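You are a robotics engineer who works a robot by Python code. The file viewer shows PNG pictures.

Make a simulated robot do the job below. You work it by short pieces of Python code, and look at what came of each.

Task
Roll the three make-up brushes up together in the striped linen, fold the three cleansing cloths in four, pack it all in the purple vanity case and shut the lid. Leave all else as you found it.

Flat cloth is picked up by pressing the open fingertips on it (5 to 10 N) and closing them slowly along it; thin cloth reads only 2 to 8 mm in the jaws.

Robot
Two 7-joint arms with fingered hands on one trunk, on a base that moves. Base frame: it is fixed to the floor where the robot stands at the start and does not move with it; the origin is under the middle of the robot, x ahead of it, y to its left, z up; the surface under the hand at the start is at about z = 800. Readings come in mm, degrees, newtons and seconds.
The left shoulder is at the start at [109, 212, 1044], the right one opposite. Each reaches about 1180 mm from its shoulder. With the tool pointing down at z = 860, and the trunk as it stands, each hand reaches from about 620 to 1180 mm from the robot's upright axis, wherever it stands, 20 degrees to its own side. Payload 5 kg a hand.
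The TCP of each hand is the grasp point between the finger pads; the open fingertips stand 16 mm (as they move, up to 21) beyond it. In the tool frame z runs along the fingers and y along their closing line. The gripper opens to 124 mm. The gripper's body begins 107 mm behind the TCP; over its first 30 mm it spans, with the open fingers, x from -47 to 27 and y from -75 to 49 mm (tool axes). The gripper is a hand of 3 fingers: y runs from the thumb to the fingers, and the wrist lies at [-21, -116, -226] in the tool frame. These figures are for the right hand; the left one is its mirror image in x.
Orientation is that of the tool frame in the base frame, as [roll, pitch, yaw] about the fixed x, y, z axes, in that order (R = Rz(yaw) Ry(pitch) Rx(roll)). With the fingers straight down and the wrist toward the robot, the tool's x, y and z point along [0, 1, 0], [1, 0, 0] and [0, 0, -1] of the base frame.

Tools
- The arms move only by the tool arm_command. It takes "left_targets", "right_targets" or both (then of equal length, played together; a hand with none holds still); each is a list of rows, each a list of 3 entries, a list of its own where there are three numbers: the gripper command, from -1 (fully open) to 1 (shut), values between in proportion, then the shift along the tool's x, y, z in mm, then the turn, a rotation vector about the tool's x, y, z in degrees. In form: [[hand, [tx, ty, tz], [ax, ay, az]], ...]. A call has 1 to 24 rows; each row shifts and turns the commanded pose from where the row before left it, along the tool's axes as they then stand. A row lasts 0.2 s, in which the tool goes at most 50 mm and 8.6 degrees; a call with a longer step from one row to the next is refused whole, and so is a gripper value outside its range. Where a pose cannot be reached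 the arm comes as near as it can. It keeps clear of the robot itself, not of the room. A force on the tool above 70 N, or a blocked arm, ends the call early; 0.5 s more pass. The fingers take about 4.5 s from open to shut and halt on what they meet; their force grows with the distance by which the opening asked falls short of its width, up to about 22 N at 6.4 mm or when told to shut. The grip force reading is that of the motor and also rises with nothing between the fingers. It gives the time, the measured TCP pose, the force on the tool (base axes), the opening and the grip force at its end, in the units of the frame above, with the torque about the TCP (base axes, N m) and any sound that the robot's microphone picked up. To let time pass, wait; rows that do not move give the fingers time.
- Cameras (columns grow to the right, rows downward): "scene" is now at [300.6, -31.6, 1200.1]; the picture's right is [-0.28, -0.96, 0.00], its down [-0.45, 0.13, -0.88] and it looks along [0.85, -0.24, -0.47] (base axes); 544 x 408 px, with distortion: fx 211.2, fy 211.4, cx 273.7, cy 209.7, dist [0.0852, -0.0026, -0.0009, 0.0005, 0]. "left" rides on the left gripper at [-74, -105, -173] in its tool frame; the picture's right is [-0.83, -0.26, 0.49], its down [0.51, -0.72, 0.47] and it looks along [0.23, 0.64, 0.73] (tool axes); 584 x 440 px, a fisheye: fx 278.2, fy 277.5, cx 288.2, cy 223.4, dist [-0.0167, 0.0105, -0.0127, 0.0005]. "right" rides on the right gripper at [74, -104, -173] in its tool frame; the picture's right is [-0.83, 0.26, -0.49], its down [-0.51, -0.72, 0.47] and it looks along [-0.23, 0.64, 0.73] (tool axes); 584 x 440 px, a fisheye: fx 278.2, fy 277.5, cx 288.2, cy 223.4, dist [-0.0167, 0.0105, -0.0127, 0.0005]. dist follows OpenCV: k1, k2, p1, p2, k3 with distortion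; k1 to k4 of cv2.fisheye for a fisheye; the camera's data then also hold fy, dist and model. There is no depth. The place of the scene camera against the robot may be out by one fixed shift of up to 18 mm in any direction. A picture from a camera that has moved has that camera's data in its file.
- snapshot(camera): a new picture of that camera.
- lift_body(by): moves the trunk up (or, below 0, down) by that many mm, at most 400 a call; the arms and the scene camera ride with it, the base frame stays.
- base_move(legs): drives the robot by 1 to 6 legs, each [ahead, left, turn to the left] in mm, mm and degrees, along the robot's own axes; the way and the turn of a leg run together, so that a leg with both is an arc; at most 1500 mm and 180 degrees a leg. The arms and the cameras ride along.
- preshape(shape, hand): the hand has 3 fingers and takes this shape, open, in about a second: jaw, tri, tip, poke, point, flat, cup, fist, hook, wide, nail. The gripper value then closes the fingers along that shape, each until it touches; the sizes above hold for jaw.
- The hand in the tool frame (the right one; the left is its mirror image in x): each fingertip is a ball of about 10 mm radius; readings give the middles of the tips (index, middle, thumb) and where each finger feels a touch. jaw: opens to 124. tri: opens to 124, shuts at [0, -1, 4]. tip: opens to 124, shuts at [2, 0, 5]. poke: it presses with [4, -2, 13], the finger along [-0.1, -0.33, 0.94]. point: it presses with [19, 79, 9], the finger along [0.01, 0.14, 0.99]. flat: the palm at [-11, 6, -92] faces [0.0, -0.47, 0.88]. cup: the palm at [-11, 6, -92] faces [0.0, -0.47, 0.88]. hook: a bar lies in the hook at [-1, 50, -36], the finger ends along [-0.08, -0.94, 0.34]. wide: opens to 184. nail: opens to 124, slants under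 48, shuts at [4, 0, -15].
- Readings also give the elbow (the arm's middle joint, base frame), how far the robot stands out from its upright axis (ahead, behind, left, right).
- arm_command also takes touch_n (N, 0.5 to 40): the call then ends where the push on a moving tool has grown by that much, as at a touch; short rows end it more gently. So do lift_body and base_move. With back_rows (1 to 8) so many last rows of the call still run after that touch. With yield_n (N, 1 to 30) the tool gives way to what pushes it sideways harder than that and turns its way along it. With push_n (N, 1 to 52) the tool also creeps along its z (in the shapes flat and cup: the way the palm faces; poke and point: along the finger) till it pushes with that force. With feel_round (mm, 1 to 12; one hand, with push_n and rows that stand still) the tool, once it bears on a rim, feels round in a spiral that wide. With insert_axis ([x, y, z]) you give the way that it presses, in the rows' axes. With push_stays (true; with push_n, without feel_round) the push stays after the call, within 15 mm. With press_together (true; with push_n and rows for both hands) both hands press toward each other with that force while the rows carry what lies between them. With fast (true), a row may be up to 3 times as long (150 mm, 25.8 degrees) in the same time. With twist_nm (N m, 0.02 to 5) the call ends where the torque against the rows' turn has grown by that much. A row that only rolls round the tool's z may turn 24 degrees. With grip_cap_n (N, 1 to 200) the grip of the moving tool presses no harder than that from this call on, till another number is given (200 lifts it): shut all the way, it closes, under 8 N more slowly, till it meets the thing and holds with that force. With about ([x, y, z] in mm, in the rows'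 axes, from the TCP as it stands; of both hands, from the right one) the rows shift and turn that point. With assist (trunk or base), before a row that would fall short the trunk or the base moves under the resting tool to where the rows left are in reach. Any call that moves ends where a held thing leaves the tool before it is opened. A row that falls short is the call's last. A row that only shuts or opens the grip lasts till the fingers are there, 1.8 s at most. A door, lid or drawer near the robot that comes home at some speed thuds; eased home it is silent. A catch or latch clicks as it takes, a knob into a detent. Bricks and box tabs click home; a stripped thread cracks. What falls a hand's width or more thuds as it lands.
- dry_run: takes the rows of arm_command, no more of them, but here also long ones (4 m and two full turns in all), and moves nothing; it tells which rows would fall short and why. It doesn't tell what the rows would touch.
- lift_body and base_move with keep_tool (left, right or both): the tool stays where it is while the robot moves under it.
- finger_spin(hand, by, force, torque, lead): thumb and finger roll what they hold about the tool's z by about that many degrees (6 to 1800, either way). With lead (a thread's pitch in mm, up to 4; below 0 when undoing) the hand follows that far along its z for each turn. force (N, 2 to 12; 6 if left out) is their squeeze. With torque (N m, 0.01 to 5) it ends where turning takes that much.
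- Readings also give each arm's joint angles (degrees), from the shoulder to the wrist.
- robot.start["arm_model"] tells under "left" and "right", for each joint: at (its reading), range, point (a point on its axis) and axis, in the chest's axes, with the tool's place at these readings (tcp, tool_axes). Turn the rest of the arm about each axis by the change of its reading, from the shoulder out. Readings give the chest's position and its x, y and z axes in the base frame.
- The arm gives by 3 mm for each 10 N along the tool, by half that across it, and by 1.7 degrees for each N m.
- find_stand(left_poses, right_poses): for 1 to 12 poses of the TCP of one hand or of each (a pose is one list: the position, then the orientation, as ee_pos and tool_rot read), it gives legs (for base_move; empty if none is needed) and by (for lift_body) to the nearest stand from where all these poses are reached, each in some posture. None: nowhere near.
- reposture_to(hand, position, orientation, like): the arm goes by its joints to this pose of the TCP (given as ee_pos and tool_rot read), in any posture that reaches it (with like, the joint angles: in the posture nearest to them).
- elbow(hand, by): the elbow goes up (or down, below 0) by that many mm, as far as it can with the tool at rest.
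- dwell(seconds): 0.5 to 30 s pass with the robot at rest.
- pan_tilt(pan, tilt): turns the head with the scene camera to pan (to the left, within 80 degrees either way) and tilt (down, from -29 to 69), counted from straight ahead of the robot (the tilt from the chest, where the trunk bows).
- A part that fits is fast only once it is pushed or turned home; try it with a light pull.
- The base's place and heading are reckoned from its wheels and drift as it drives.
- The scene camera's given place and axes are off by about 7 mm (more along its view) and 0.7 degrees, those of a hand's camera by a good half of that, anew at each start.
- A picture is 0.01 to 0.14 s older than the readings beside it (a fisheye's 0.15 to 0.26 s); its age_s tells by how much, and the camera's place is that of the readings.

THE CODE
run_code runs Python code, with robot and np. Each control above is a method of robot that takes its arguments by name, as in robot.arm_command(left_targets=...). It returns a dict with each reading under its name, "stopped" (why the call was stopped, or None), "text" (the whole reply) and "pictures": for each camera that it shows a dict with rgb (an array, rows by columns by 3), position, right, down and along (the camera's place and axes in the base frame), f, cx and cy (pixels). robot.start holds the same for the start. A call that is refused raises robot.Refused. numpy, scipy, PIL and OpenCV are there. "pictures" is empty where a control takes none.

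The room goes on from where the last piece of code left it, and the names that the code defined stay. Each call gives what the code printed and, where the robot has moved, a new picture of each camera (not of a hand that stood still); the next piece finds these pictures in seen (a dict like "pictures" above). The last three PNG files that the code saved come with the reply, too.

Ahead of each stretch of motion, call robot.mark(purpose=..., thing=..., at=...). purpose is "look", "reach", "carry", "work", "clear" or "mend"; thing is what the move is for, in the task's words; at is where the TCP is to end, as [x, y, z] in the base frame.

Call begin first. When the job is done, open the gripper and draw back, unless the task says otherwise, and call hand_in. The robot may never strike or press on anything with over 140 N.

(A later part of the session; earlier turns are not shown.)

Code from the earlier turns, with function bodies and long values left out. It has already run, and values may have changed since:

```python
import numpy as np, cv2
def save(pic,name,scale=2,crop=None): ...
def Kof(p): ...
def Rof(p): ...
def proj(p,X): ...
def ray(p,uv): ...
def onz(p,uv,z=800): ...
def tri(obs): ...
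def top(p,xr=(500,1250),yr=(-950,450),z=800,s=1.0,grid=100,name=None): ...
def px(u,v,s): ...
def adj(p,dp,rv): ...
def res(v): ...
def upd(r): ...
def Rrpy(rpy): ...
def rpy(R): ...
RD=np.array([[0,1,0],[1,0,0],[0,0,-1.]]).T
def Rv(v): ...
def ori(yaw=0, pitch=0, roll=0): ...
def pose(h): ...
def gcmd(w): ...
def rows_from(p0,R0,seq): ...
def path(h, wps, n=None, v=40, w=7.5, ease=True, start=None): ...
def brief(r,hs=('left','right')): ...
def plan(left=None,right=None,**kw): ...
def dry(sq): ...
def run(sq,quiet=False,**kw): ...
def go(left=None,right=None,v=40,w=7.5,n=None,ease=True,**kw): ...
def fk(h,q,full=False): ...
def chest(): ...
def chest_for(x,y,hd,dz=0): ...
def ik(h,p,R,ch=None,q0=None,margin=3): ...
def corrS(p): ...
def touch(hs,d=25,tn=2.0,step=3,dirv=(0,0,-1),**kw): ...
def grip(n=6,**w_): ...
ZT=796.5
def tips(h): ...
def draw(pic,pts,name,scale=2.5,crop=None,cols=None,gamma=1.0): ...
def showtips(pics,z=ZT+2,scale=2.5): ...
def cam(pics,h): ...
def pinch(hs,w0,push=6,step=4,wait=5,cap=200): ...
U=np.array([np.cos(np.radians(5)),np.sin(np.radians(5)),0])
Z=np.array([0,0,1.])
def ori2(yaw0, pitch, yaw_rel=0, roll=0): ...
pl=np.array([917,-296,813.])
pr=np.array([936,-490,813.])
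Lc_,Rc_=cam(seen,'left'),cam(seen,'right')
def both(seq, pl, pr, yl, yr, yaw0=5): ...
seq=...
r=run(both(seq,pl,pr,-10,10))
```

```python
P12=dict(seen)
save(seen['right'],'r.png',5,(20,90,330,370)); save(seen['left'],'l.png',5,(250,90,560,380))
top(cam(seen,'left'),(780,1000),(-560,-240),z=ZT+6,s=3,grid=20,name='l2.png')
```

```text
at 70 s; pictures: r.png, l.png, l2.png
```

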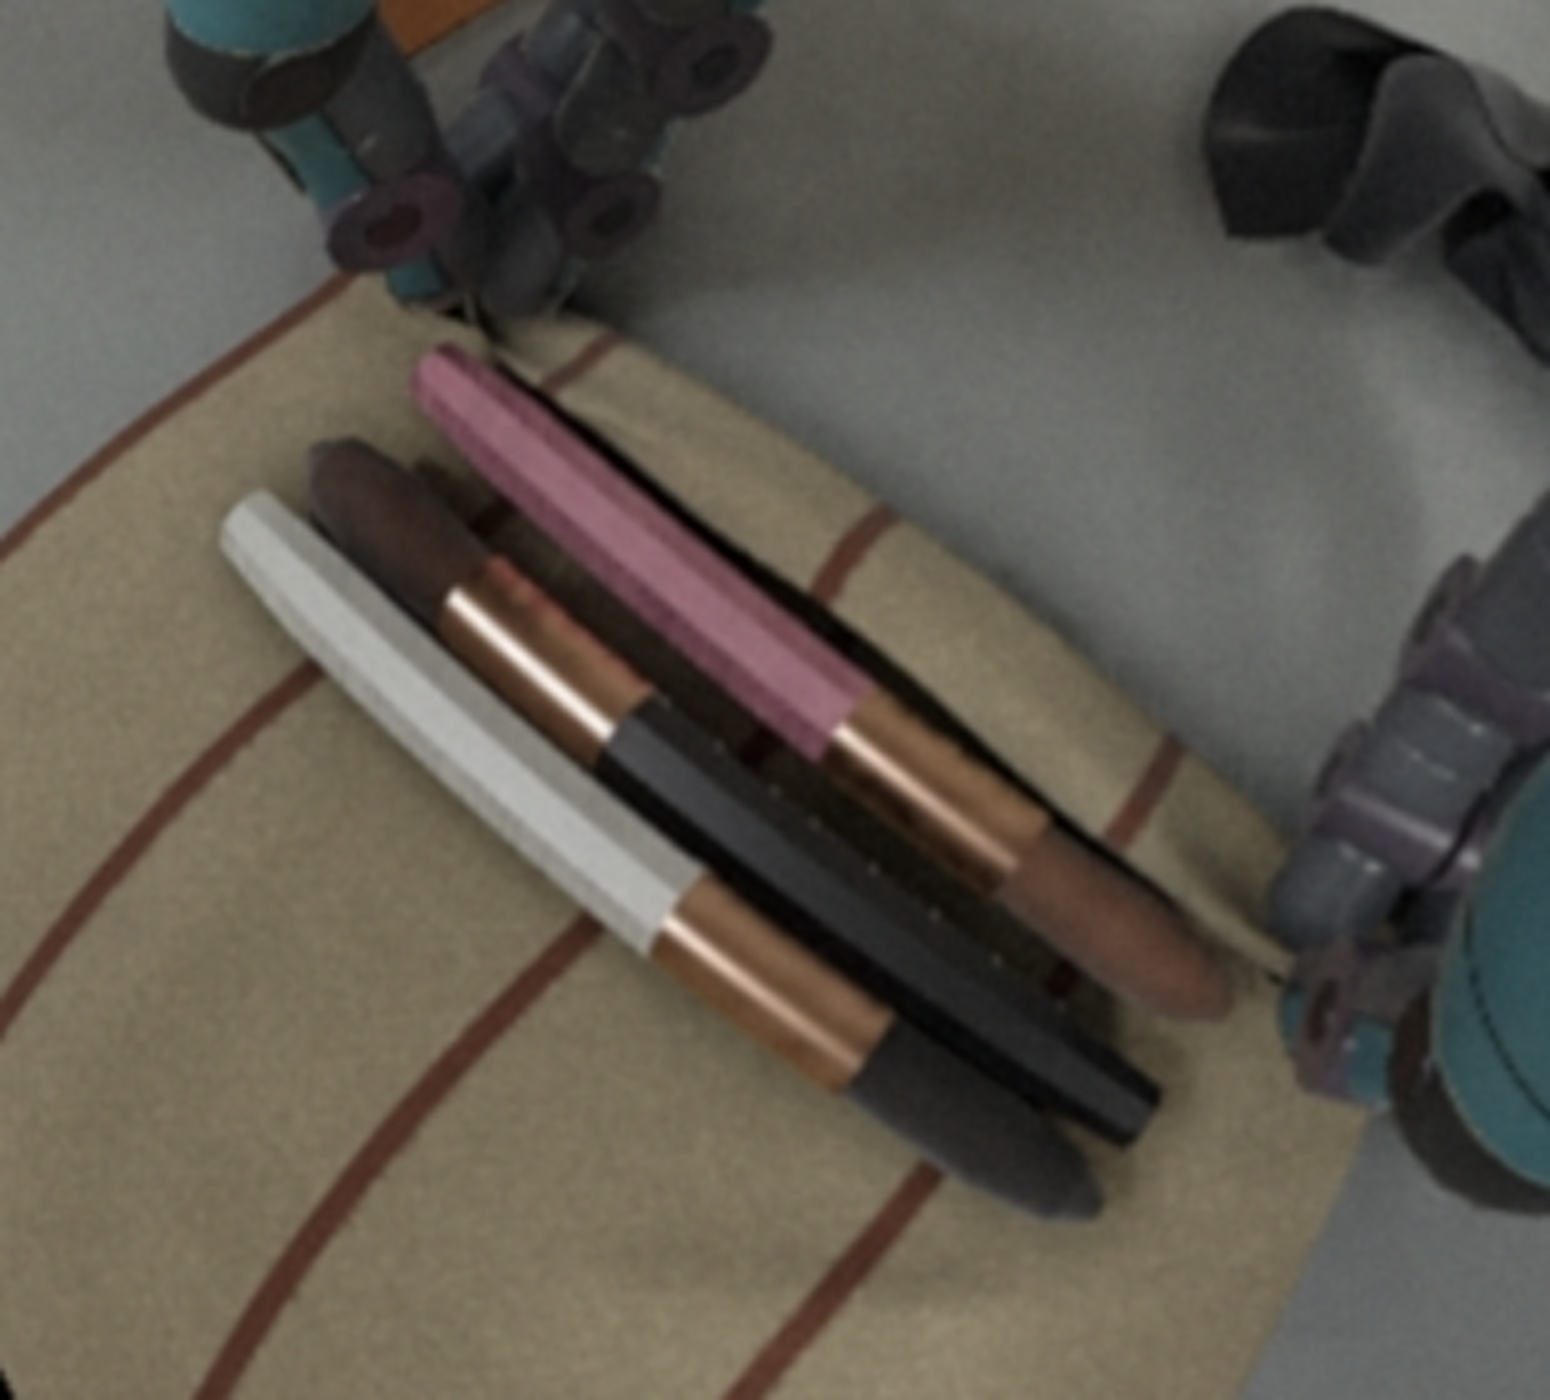

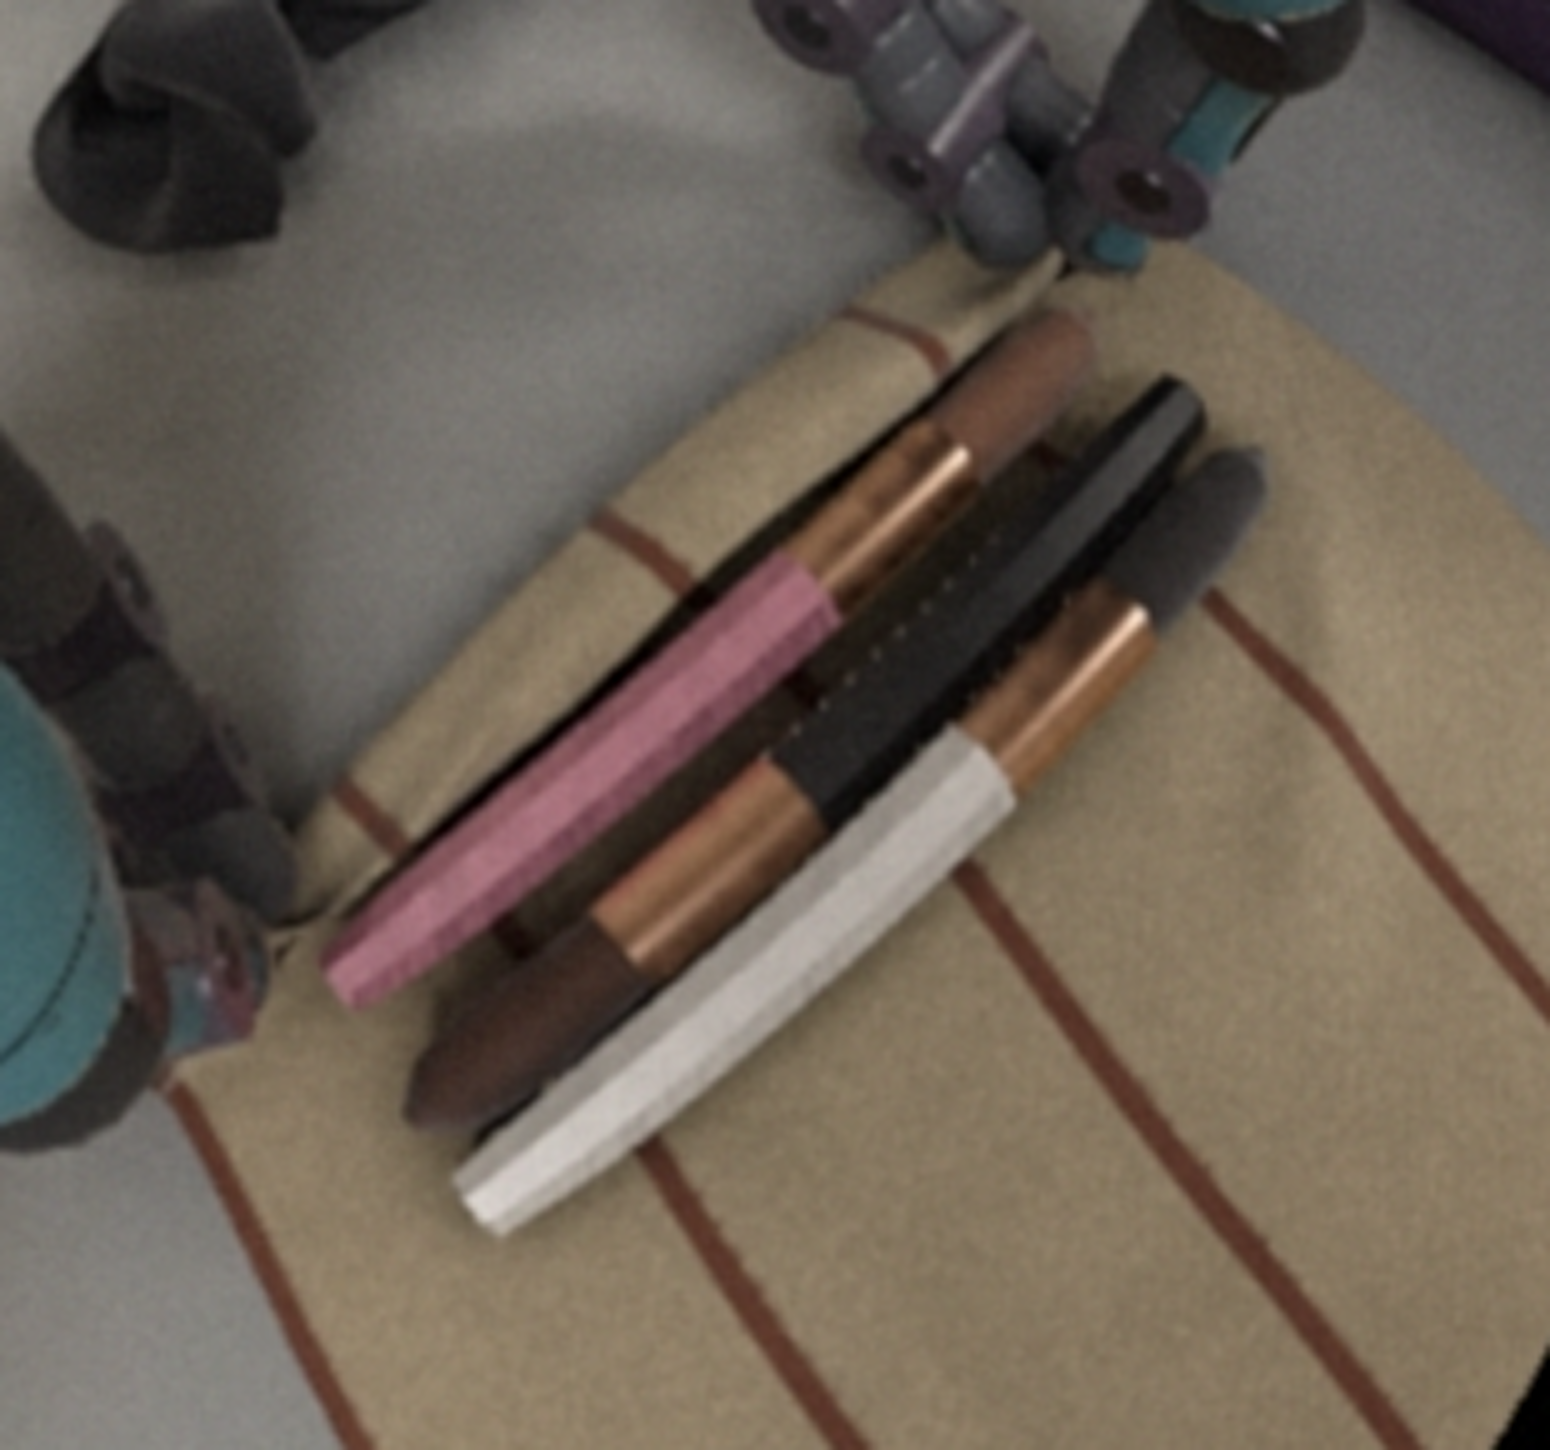

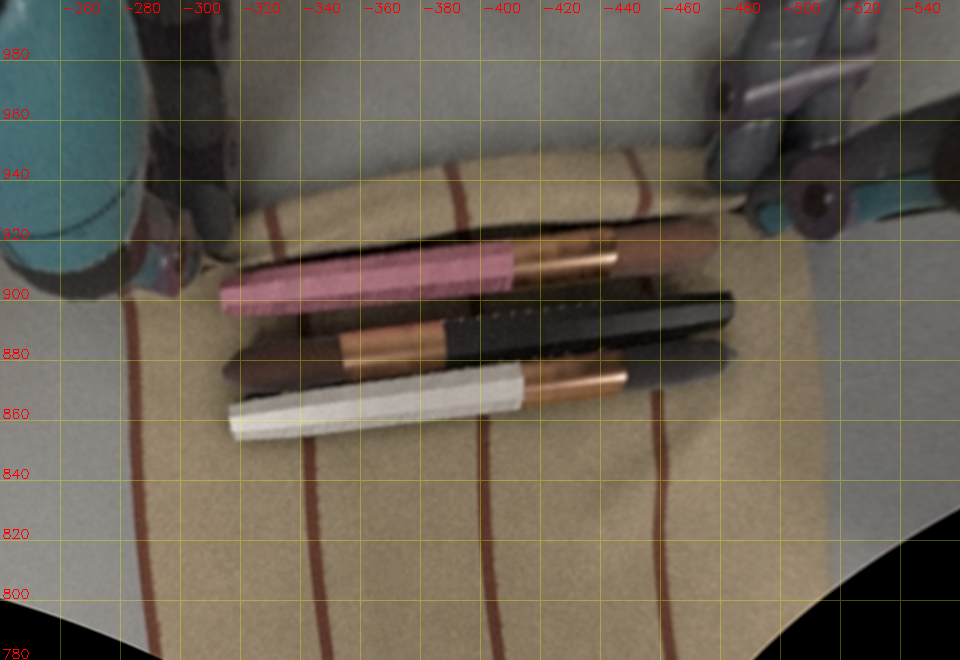

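```python
robot.mark(purpose="mend",thing="striped linen, far edge",at=[965,-292,815])
seq=[(5,818,-4,None),(14,820,-4,None),(24,820,-4,None),(34,819,-4,None),(43,817,-4,None),(49,815.5,-4,None)]
r=run(both(seq,pl,pr,-10,10))
def snaps(*hs):
    return {h:robot.snapshot(camera=h)['pictures'][h] for h in (hs or('scene','left','right'))}
pp=snaps()
save(pp['right'],'r.png',5,(20,90,330,400)); save(pp['left'],'l.png',5,(250,90,560,410))
top(cam(pp,'left'),(800,1040),(-560,-240),z=ZT+6,s=3,grid=20,name='l2.png')
```

```text
t 71.3 stopped: None
  left [965.6, -291.5, 815.8] [-176.1, 0.5, 85.0] F [-0.5, -0.3, 0.0] w 3.0 gf 22.4 elb [575.0, 63.0, 967.0]
  right [985.4, -485.7, 816.0] [-176.5, -0.7, 105.1] F [-0.6, 0.0, -0.4] w 7.0 gf 22.2 elb [562.3, -799.0, 1179.0]
at 71 s; pictures: scene, right, left, r.png, l.png, l2.png
```

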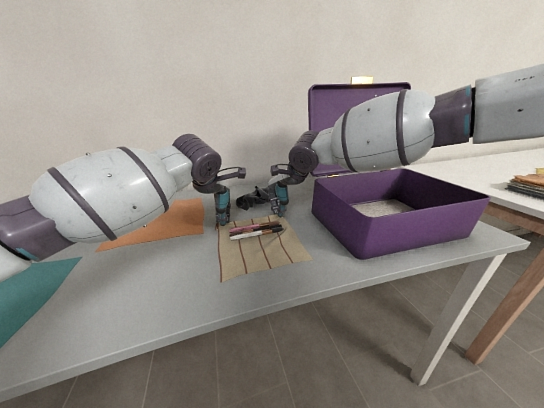

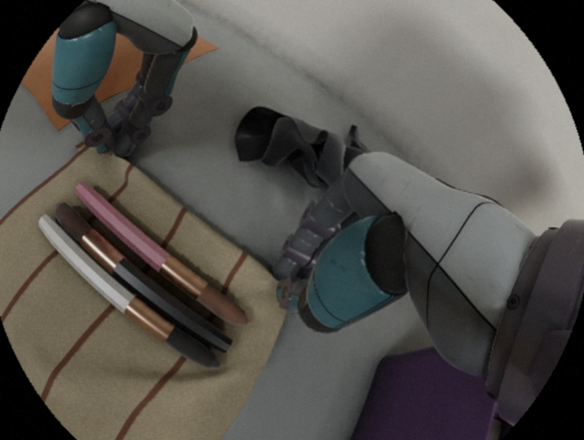

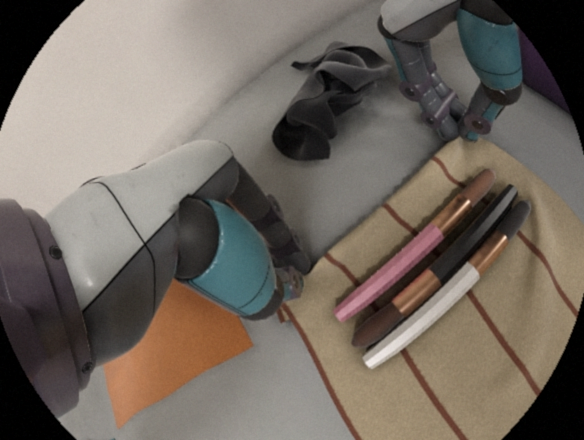

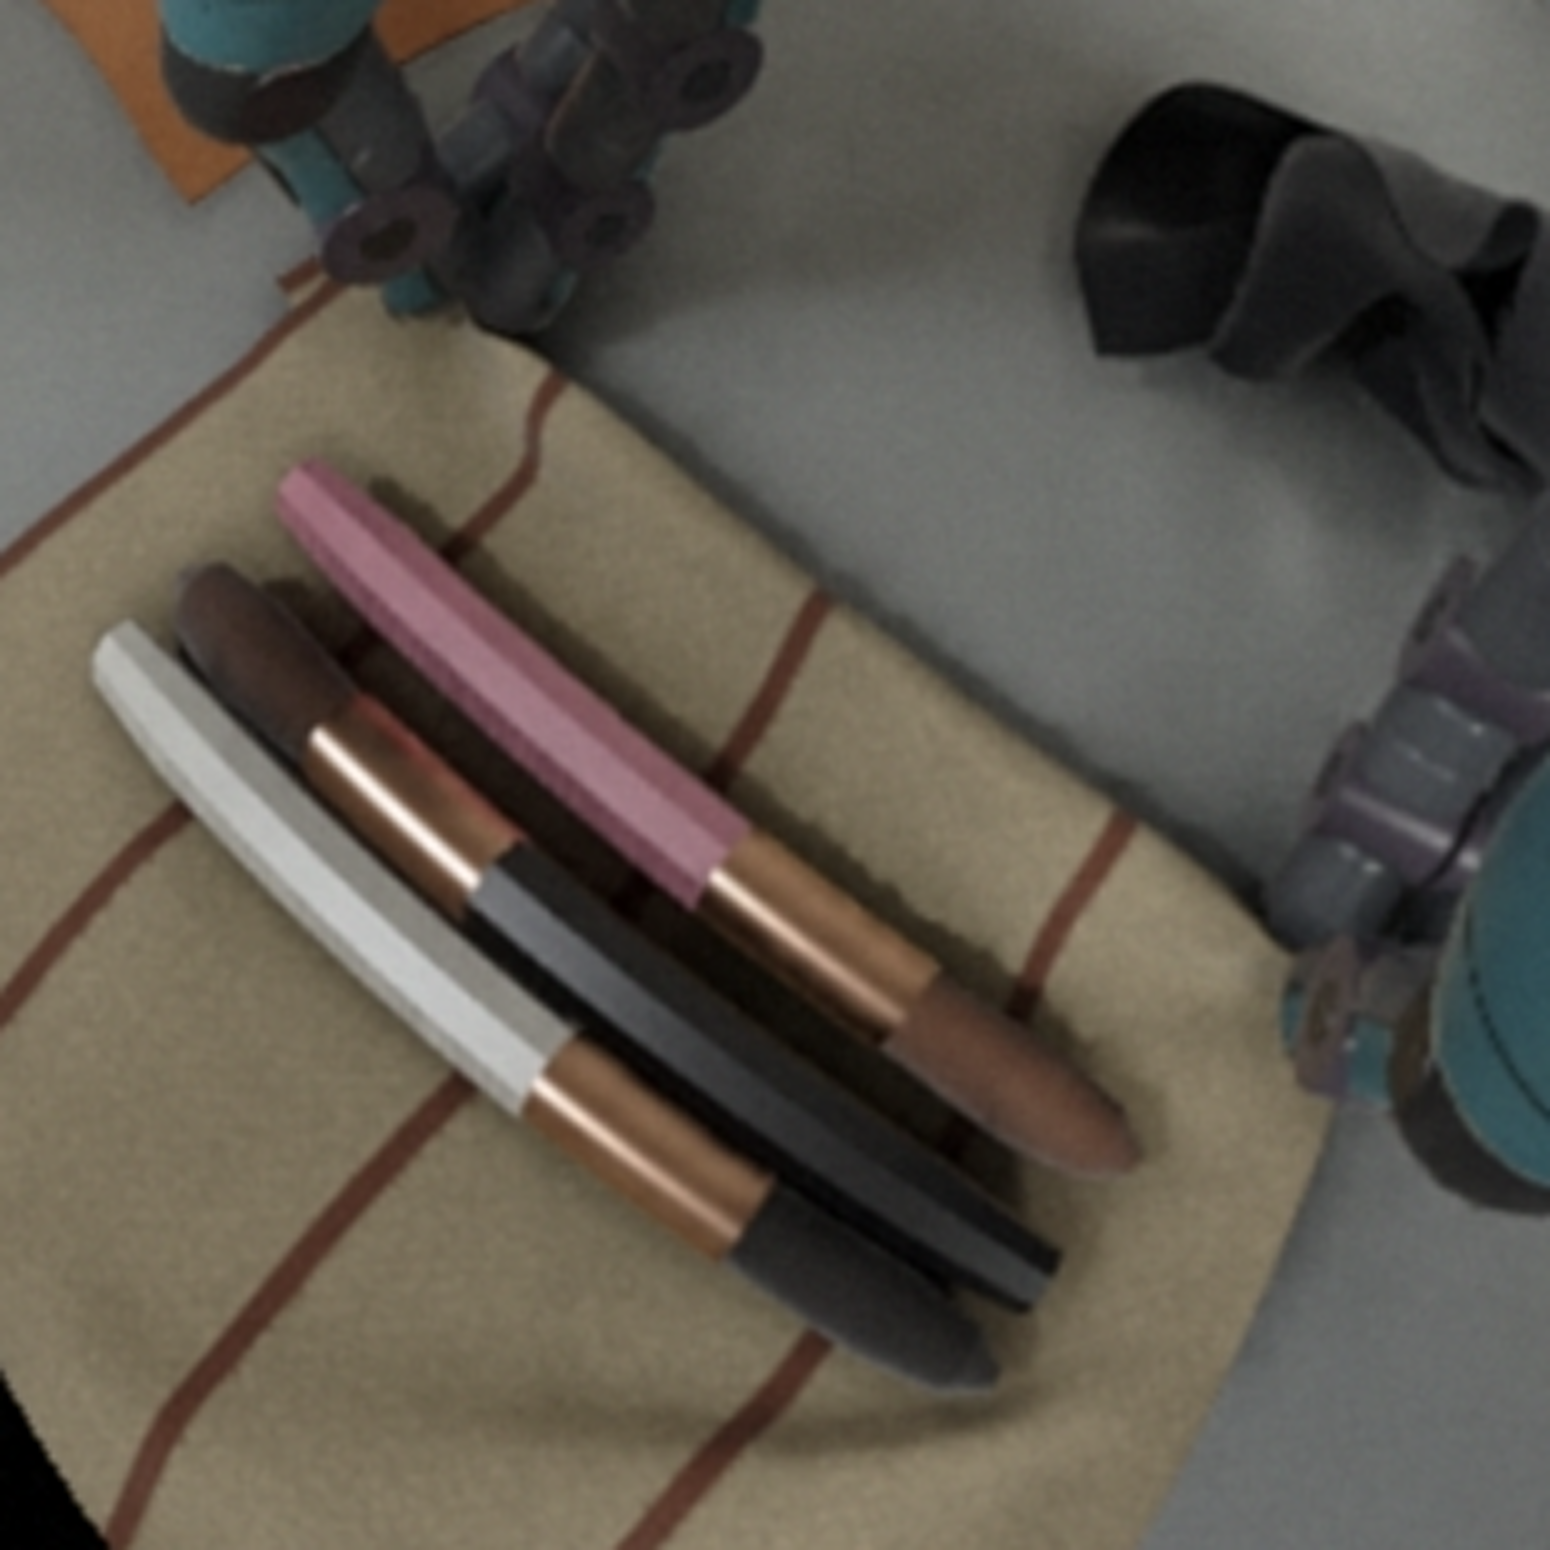

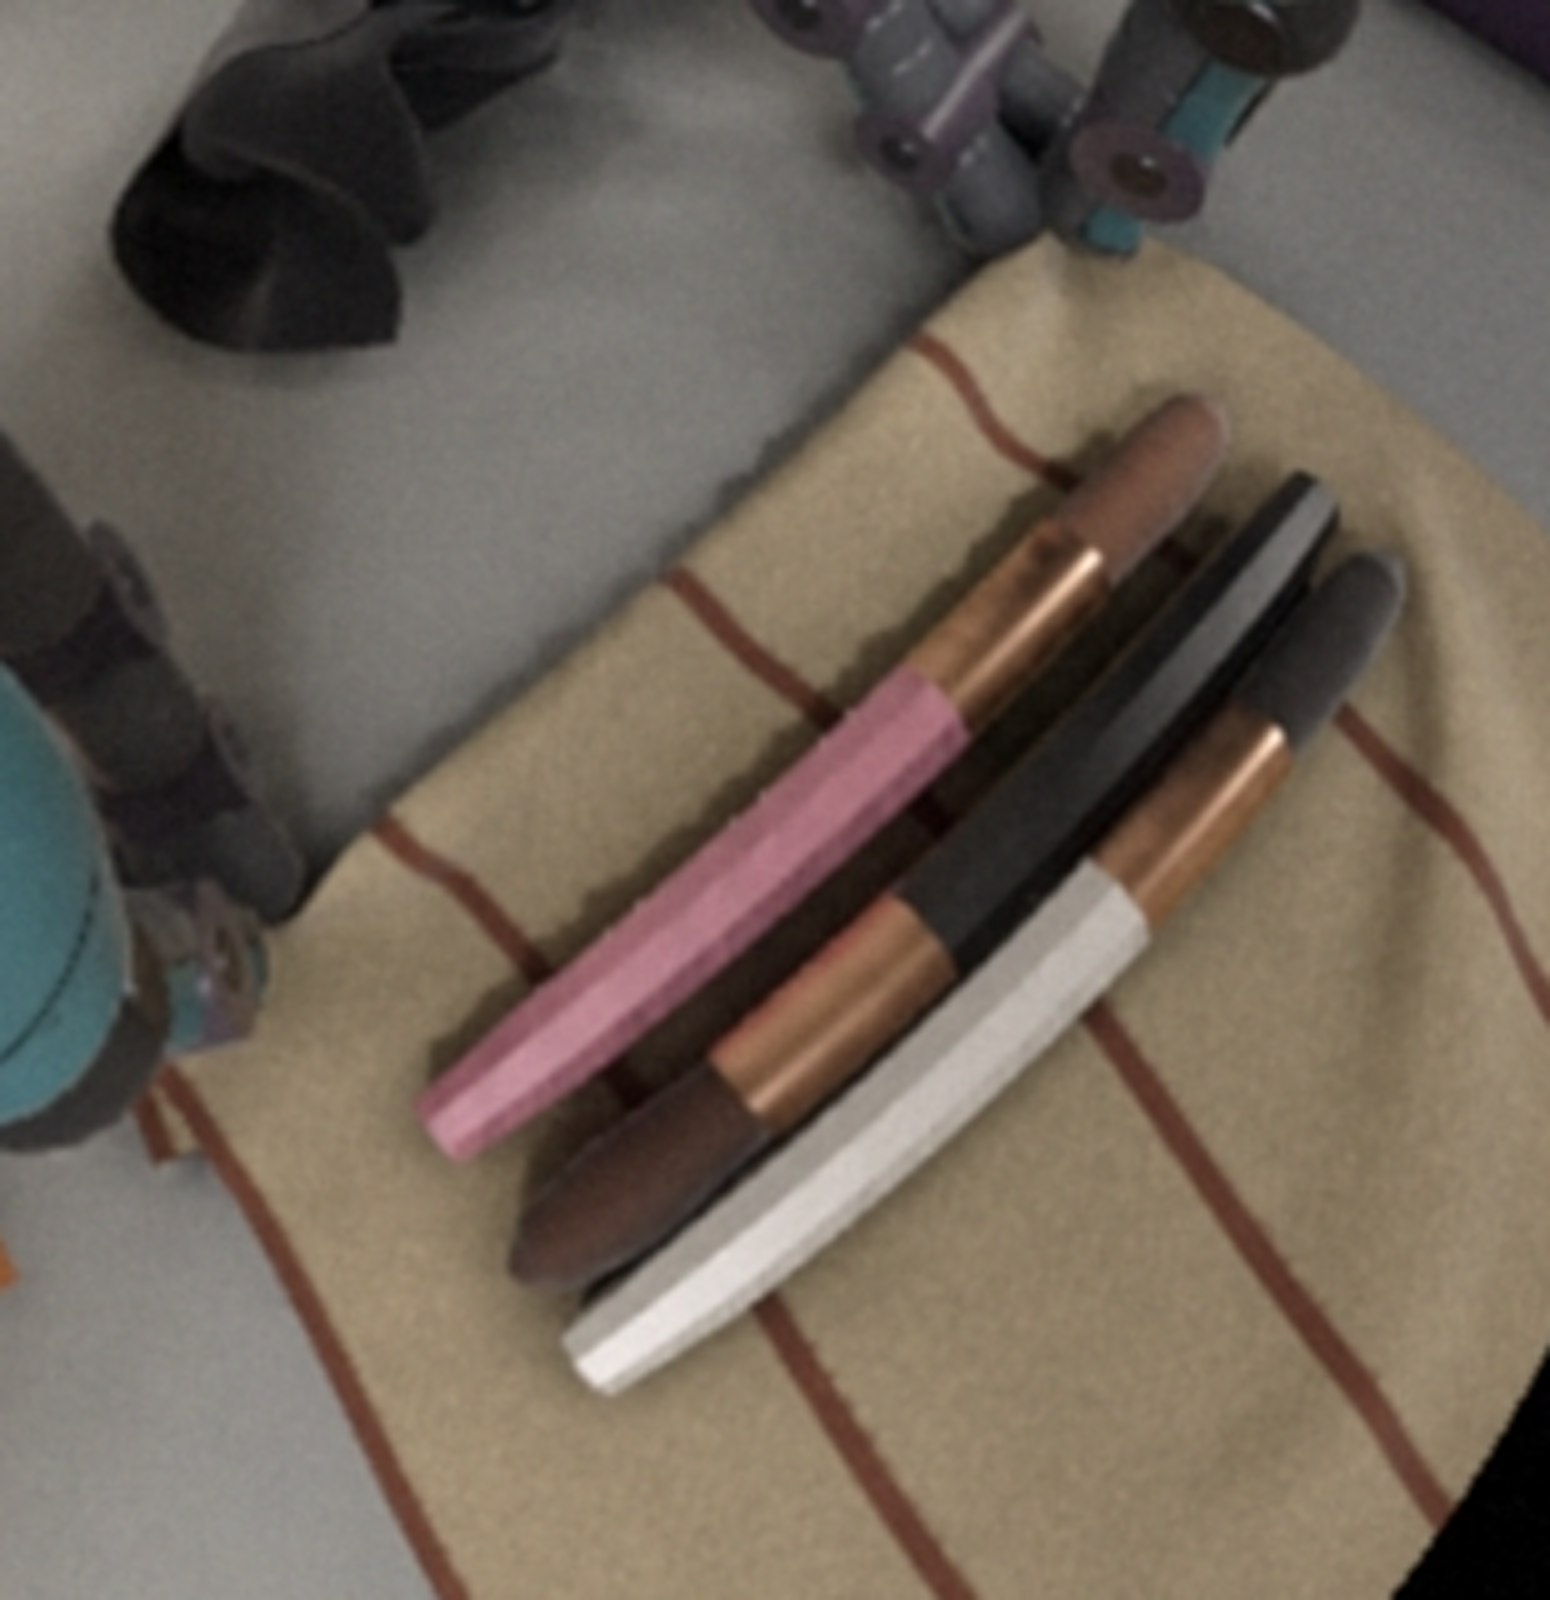

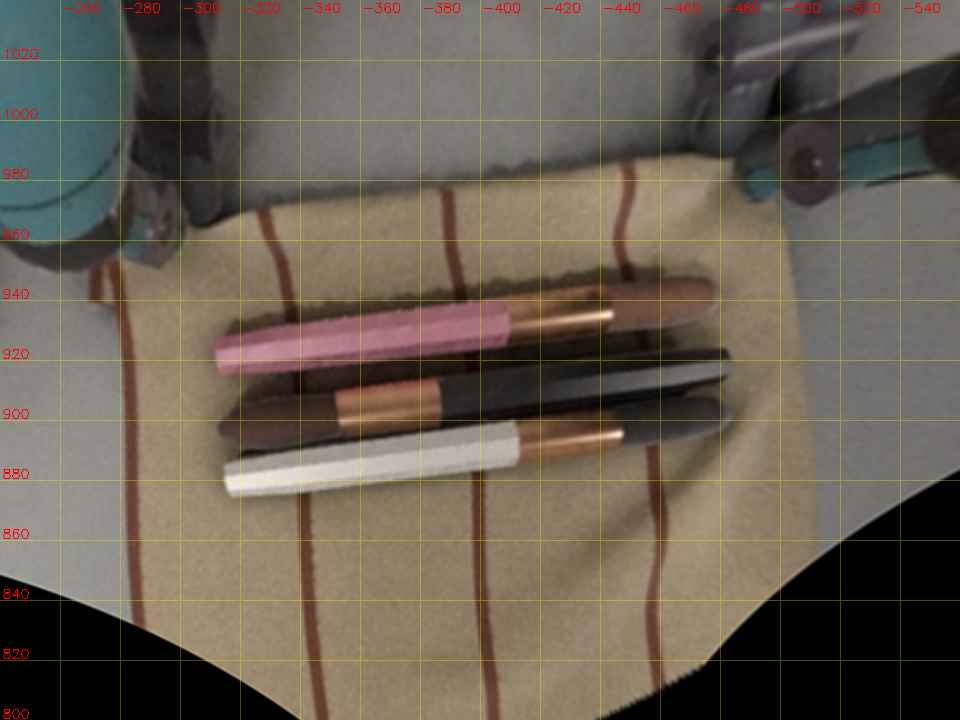

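```python
robot.mark(purpose="mend",thing="striped linen, far edge",at=[945,-293,815])
seq=[(47,826,-4,None),(44,838,-4,None),(44,848,-4,None),(47,850,-5,None),(52,844,-6,None),(55,837,-8,None),(53,831,-9,None),(46,825,-10,None),(37,820,-10,None),(29,817,-10,None)]
r=run(both(seq,pl,pr,-10,10))
pp=snaps(); P13=pp
save(pp['right'],'r.png',5,(20,90,330,400)); save(pp['left'],'l.png',5,(250,90,560,410))
top(cam(pp,'left'),(800,1040),(-560,-240),z=ZT+6,s=3,grid=20,name='l2.png')
```

```text
t 73.9 stopped: None
  left [945.8, -293.1, 816.4] [-170.2, 1.7, 85.2] F [-0.2, -0.3, 0.4] w 3.0 gf 21.4 elb [577.1, 59.0, 968.9]
  right [964.5, -487.7, 817.1] [-169.8, -1.8, 104.8] F [-0.2, 0.1, -0.2] w 7.0 gf 21.8 elb [564.0, -795.0, 1181.0]
at 74 s; pictures: scene, right, left, r.png, l.png, l2.png
```

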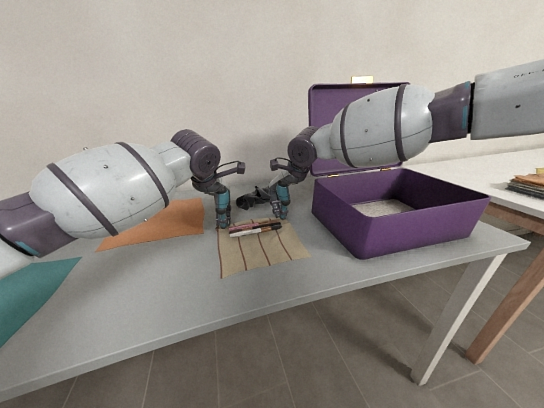

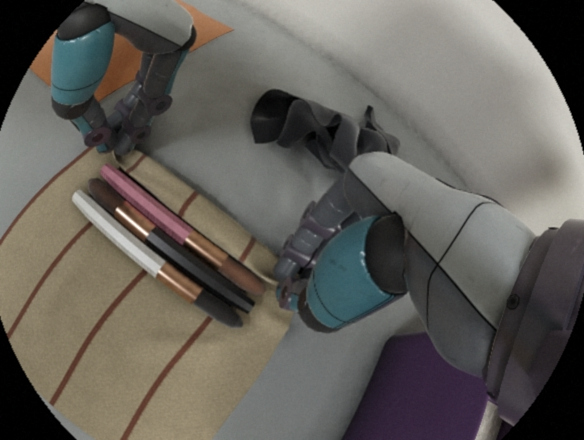

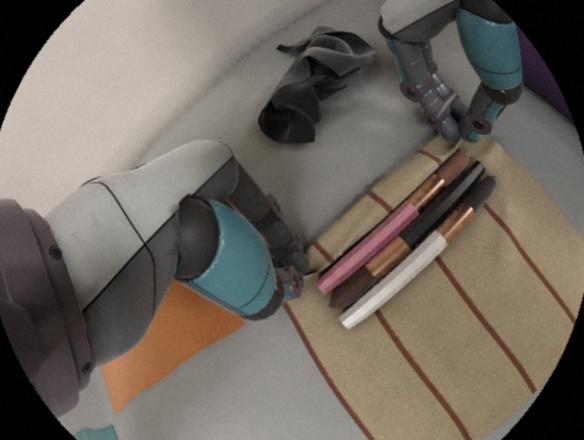

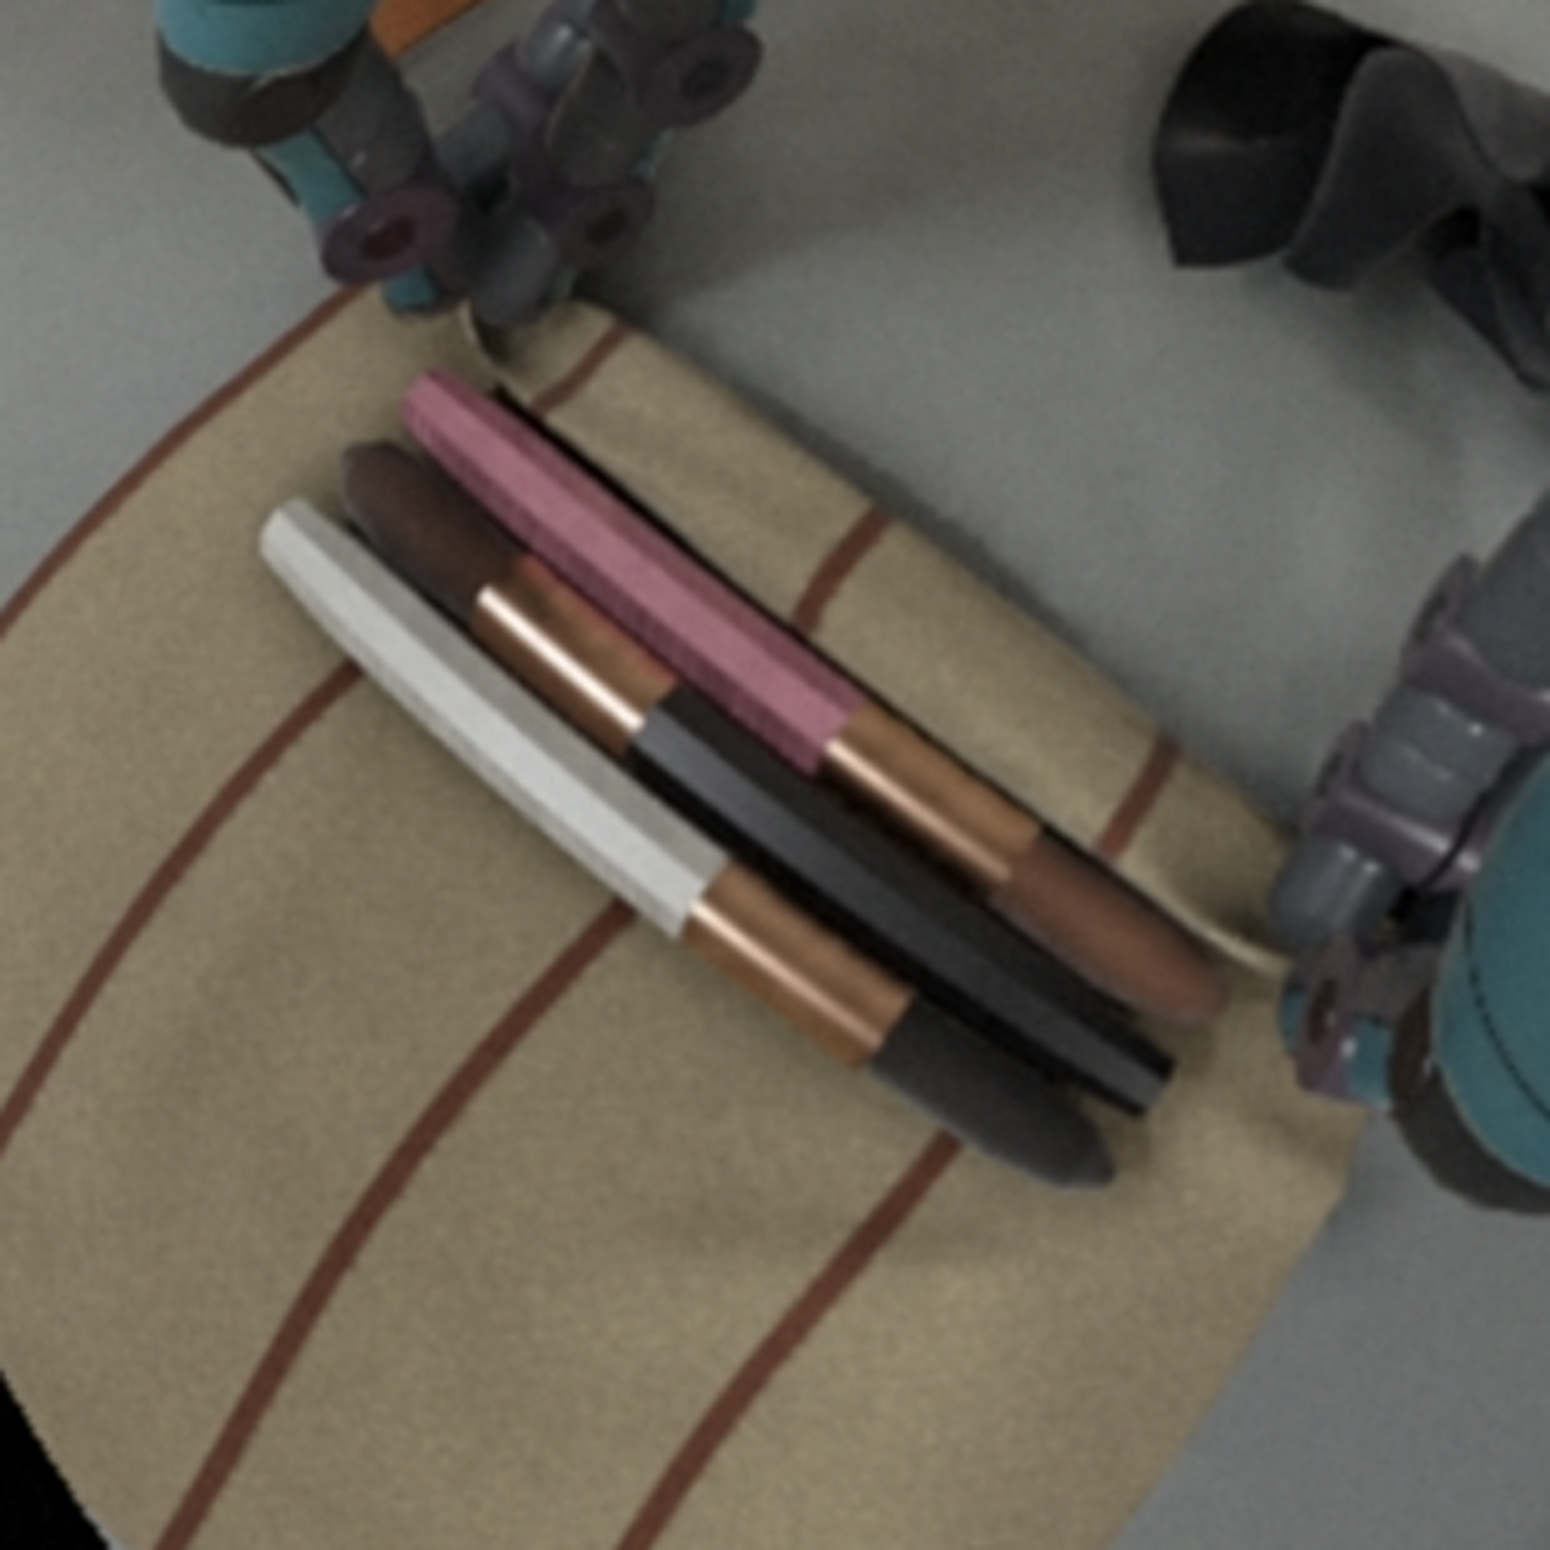

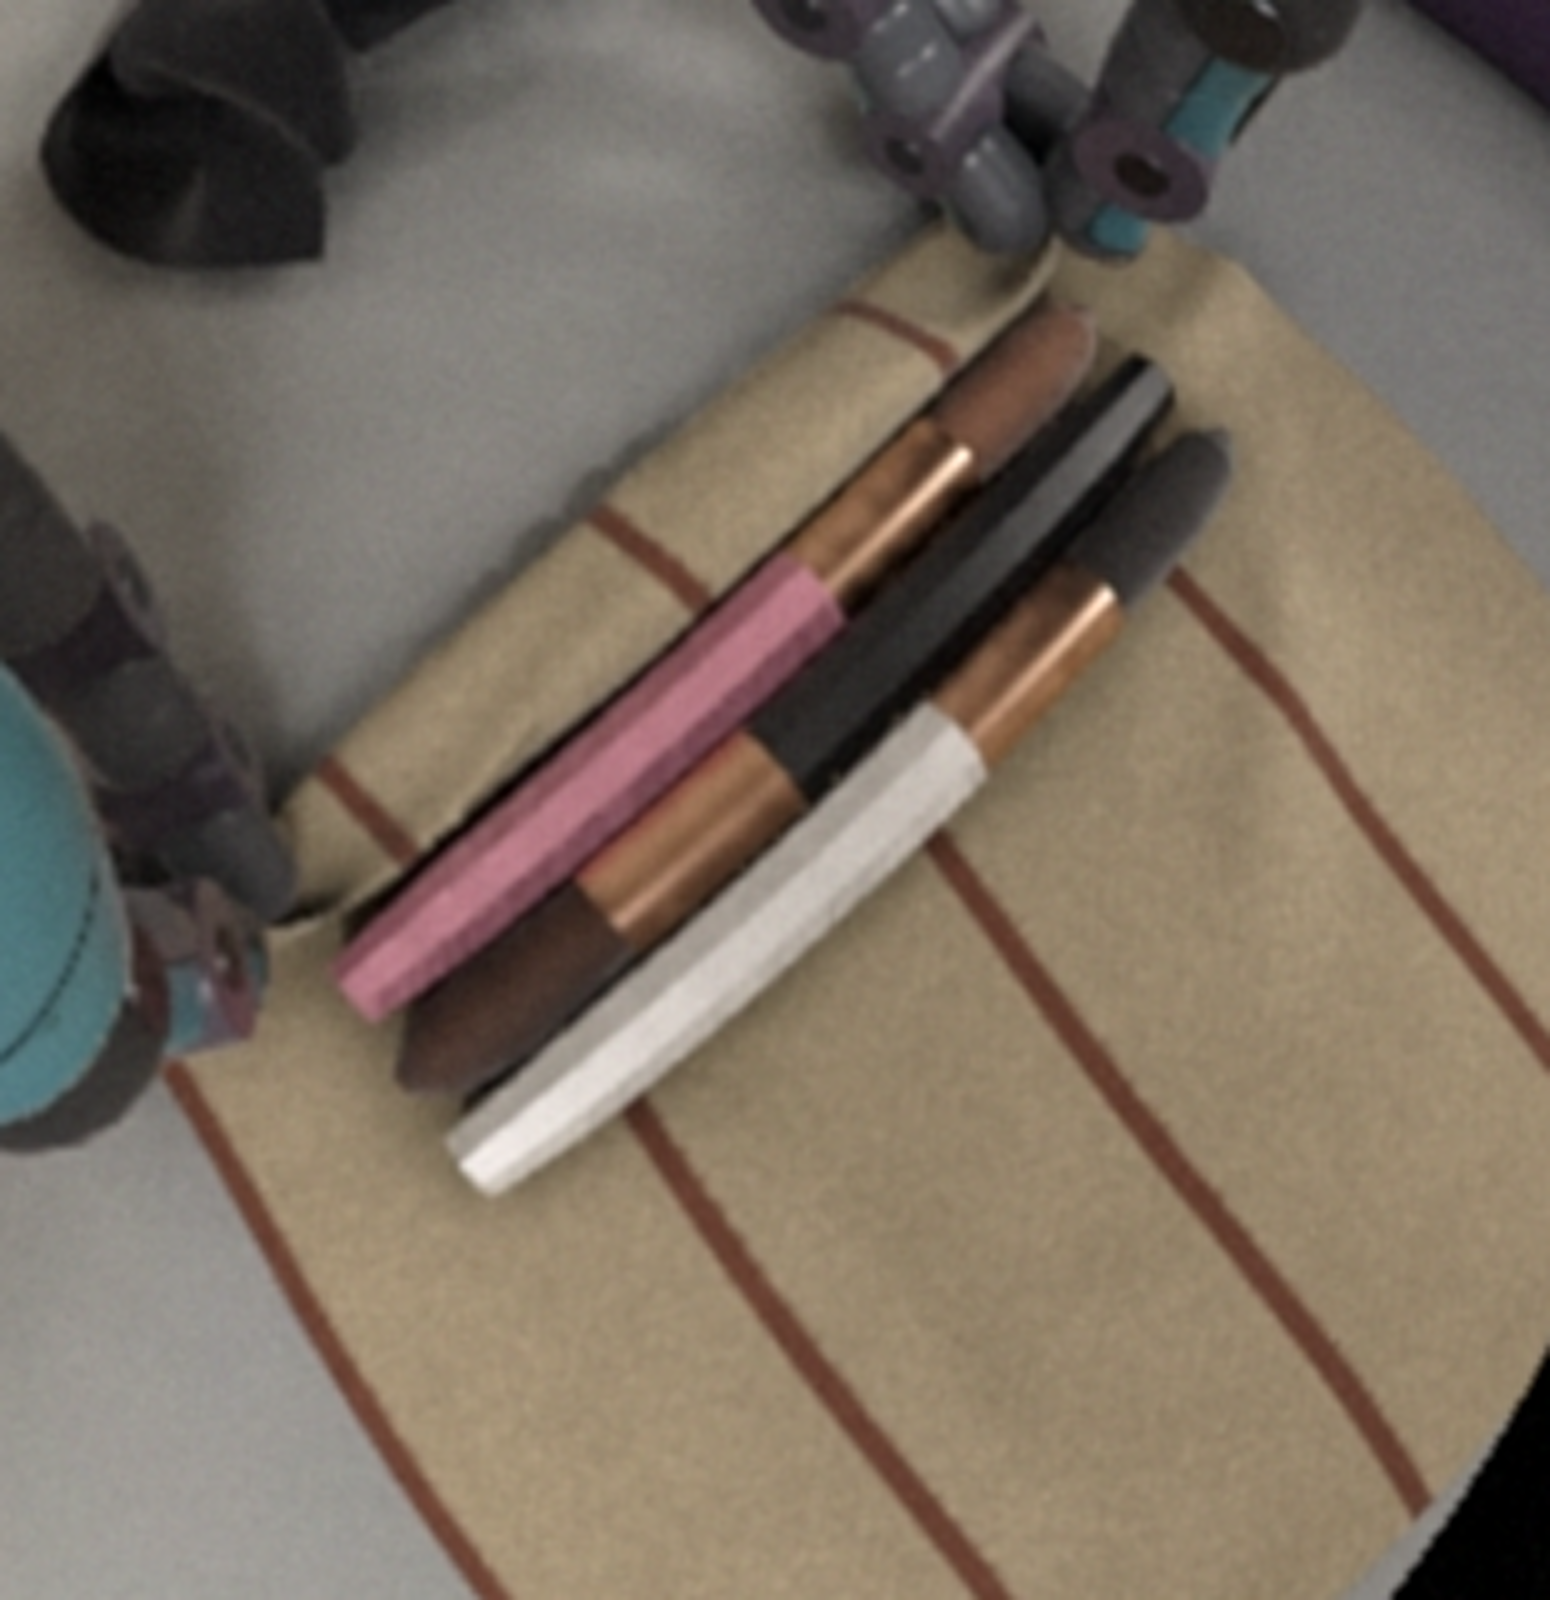

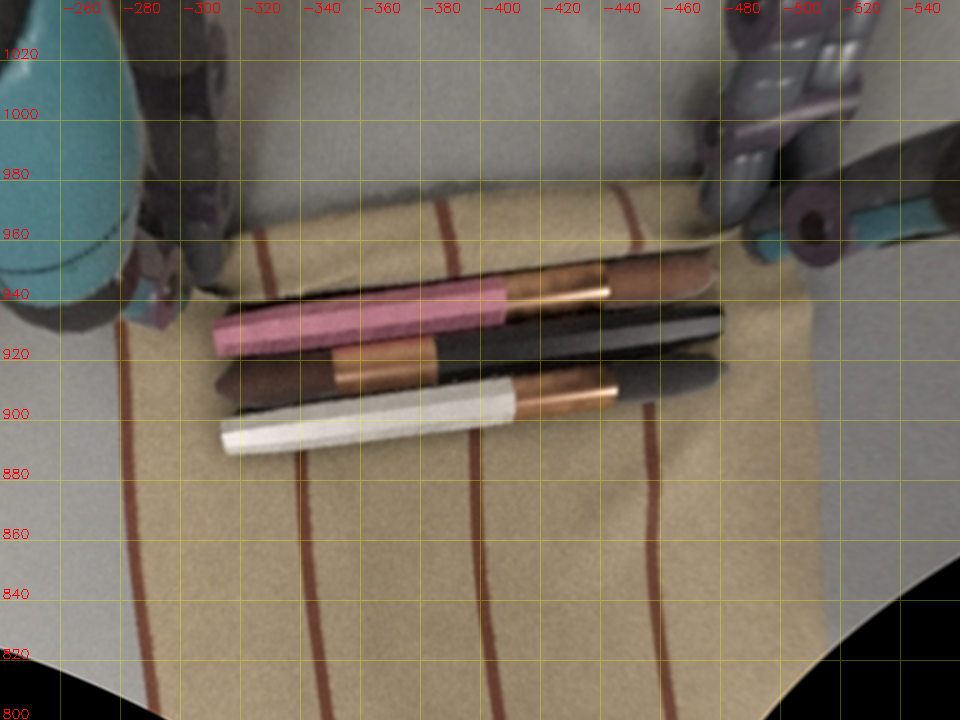

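```python
robot.mark(purpose="mend",thing="striped linen, far edge",at=[955,-292,818])
seq=[(29,816,-10,None),(29,816,-10,None),(30,816,-10,12),(32,816.5,-10,18),(34,817,-10,24),(36,817.5,-10,30),(38,818,-10,36)]
r=run(both(seq,pl,pr,-10,10),push_n=1.5)
for h in('left','right'): print(r[h+'_fingertips'],r.get(h+'_touch'))
pp=snaps(); P14=pp
save(pp['right'],'r.png',5,(20,90,330,400)); save(pp['left'],'l.png',5,(250,90,560,410))
top(cam(pp,'left'),(800,1040),(-560,-240),z=ZT+6,s=3,grid=20,name='l2.png')
```

```text
t 76.3 stopped: None
  left [954.9, -293.2, 819.0] [-170.1, 1.7, 85.1] F [-0.1, -0.1, 0.4] w 31.5 gf 0.0 elb [580.0, 53.0, 971.0]
  right [973.5, -486.4, 818.0] [-170.3, -1.6, 104.7] F [0.0, 0.0, -0.2] w 32.2 gf 0.0 elb [567.7, -789.9, 1180.0]
[[-7.8, 27.6, 4.6], [15.8, 27.3, 4.6], [-0.5, -27.7, 3.5]] None
[[9.7, 27.5, 5.3], [-15.2, 27.3, 4.7], [0.3, -28.1, 4.4]] None
at 76 s; pictures: scene, right, left, r.png, l.png, l2.png
```

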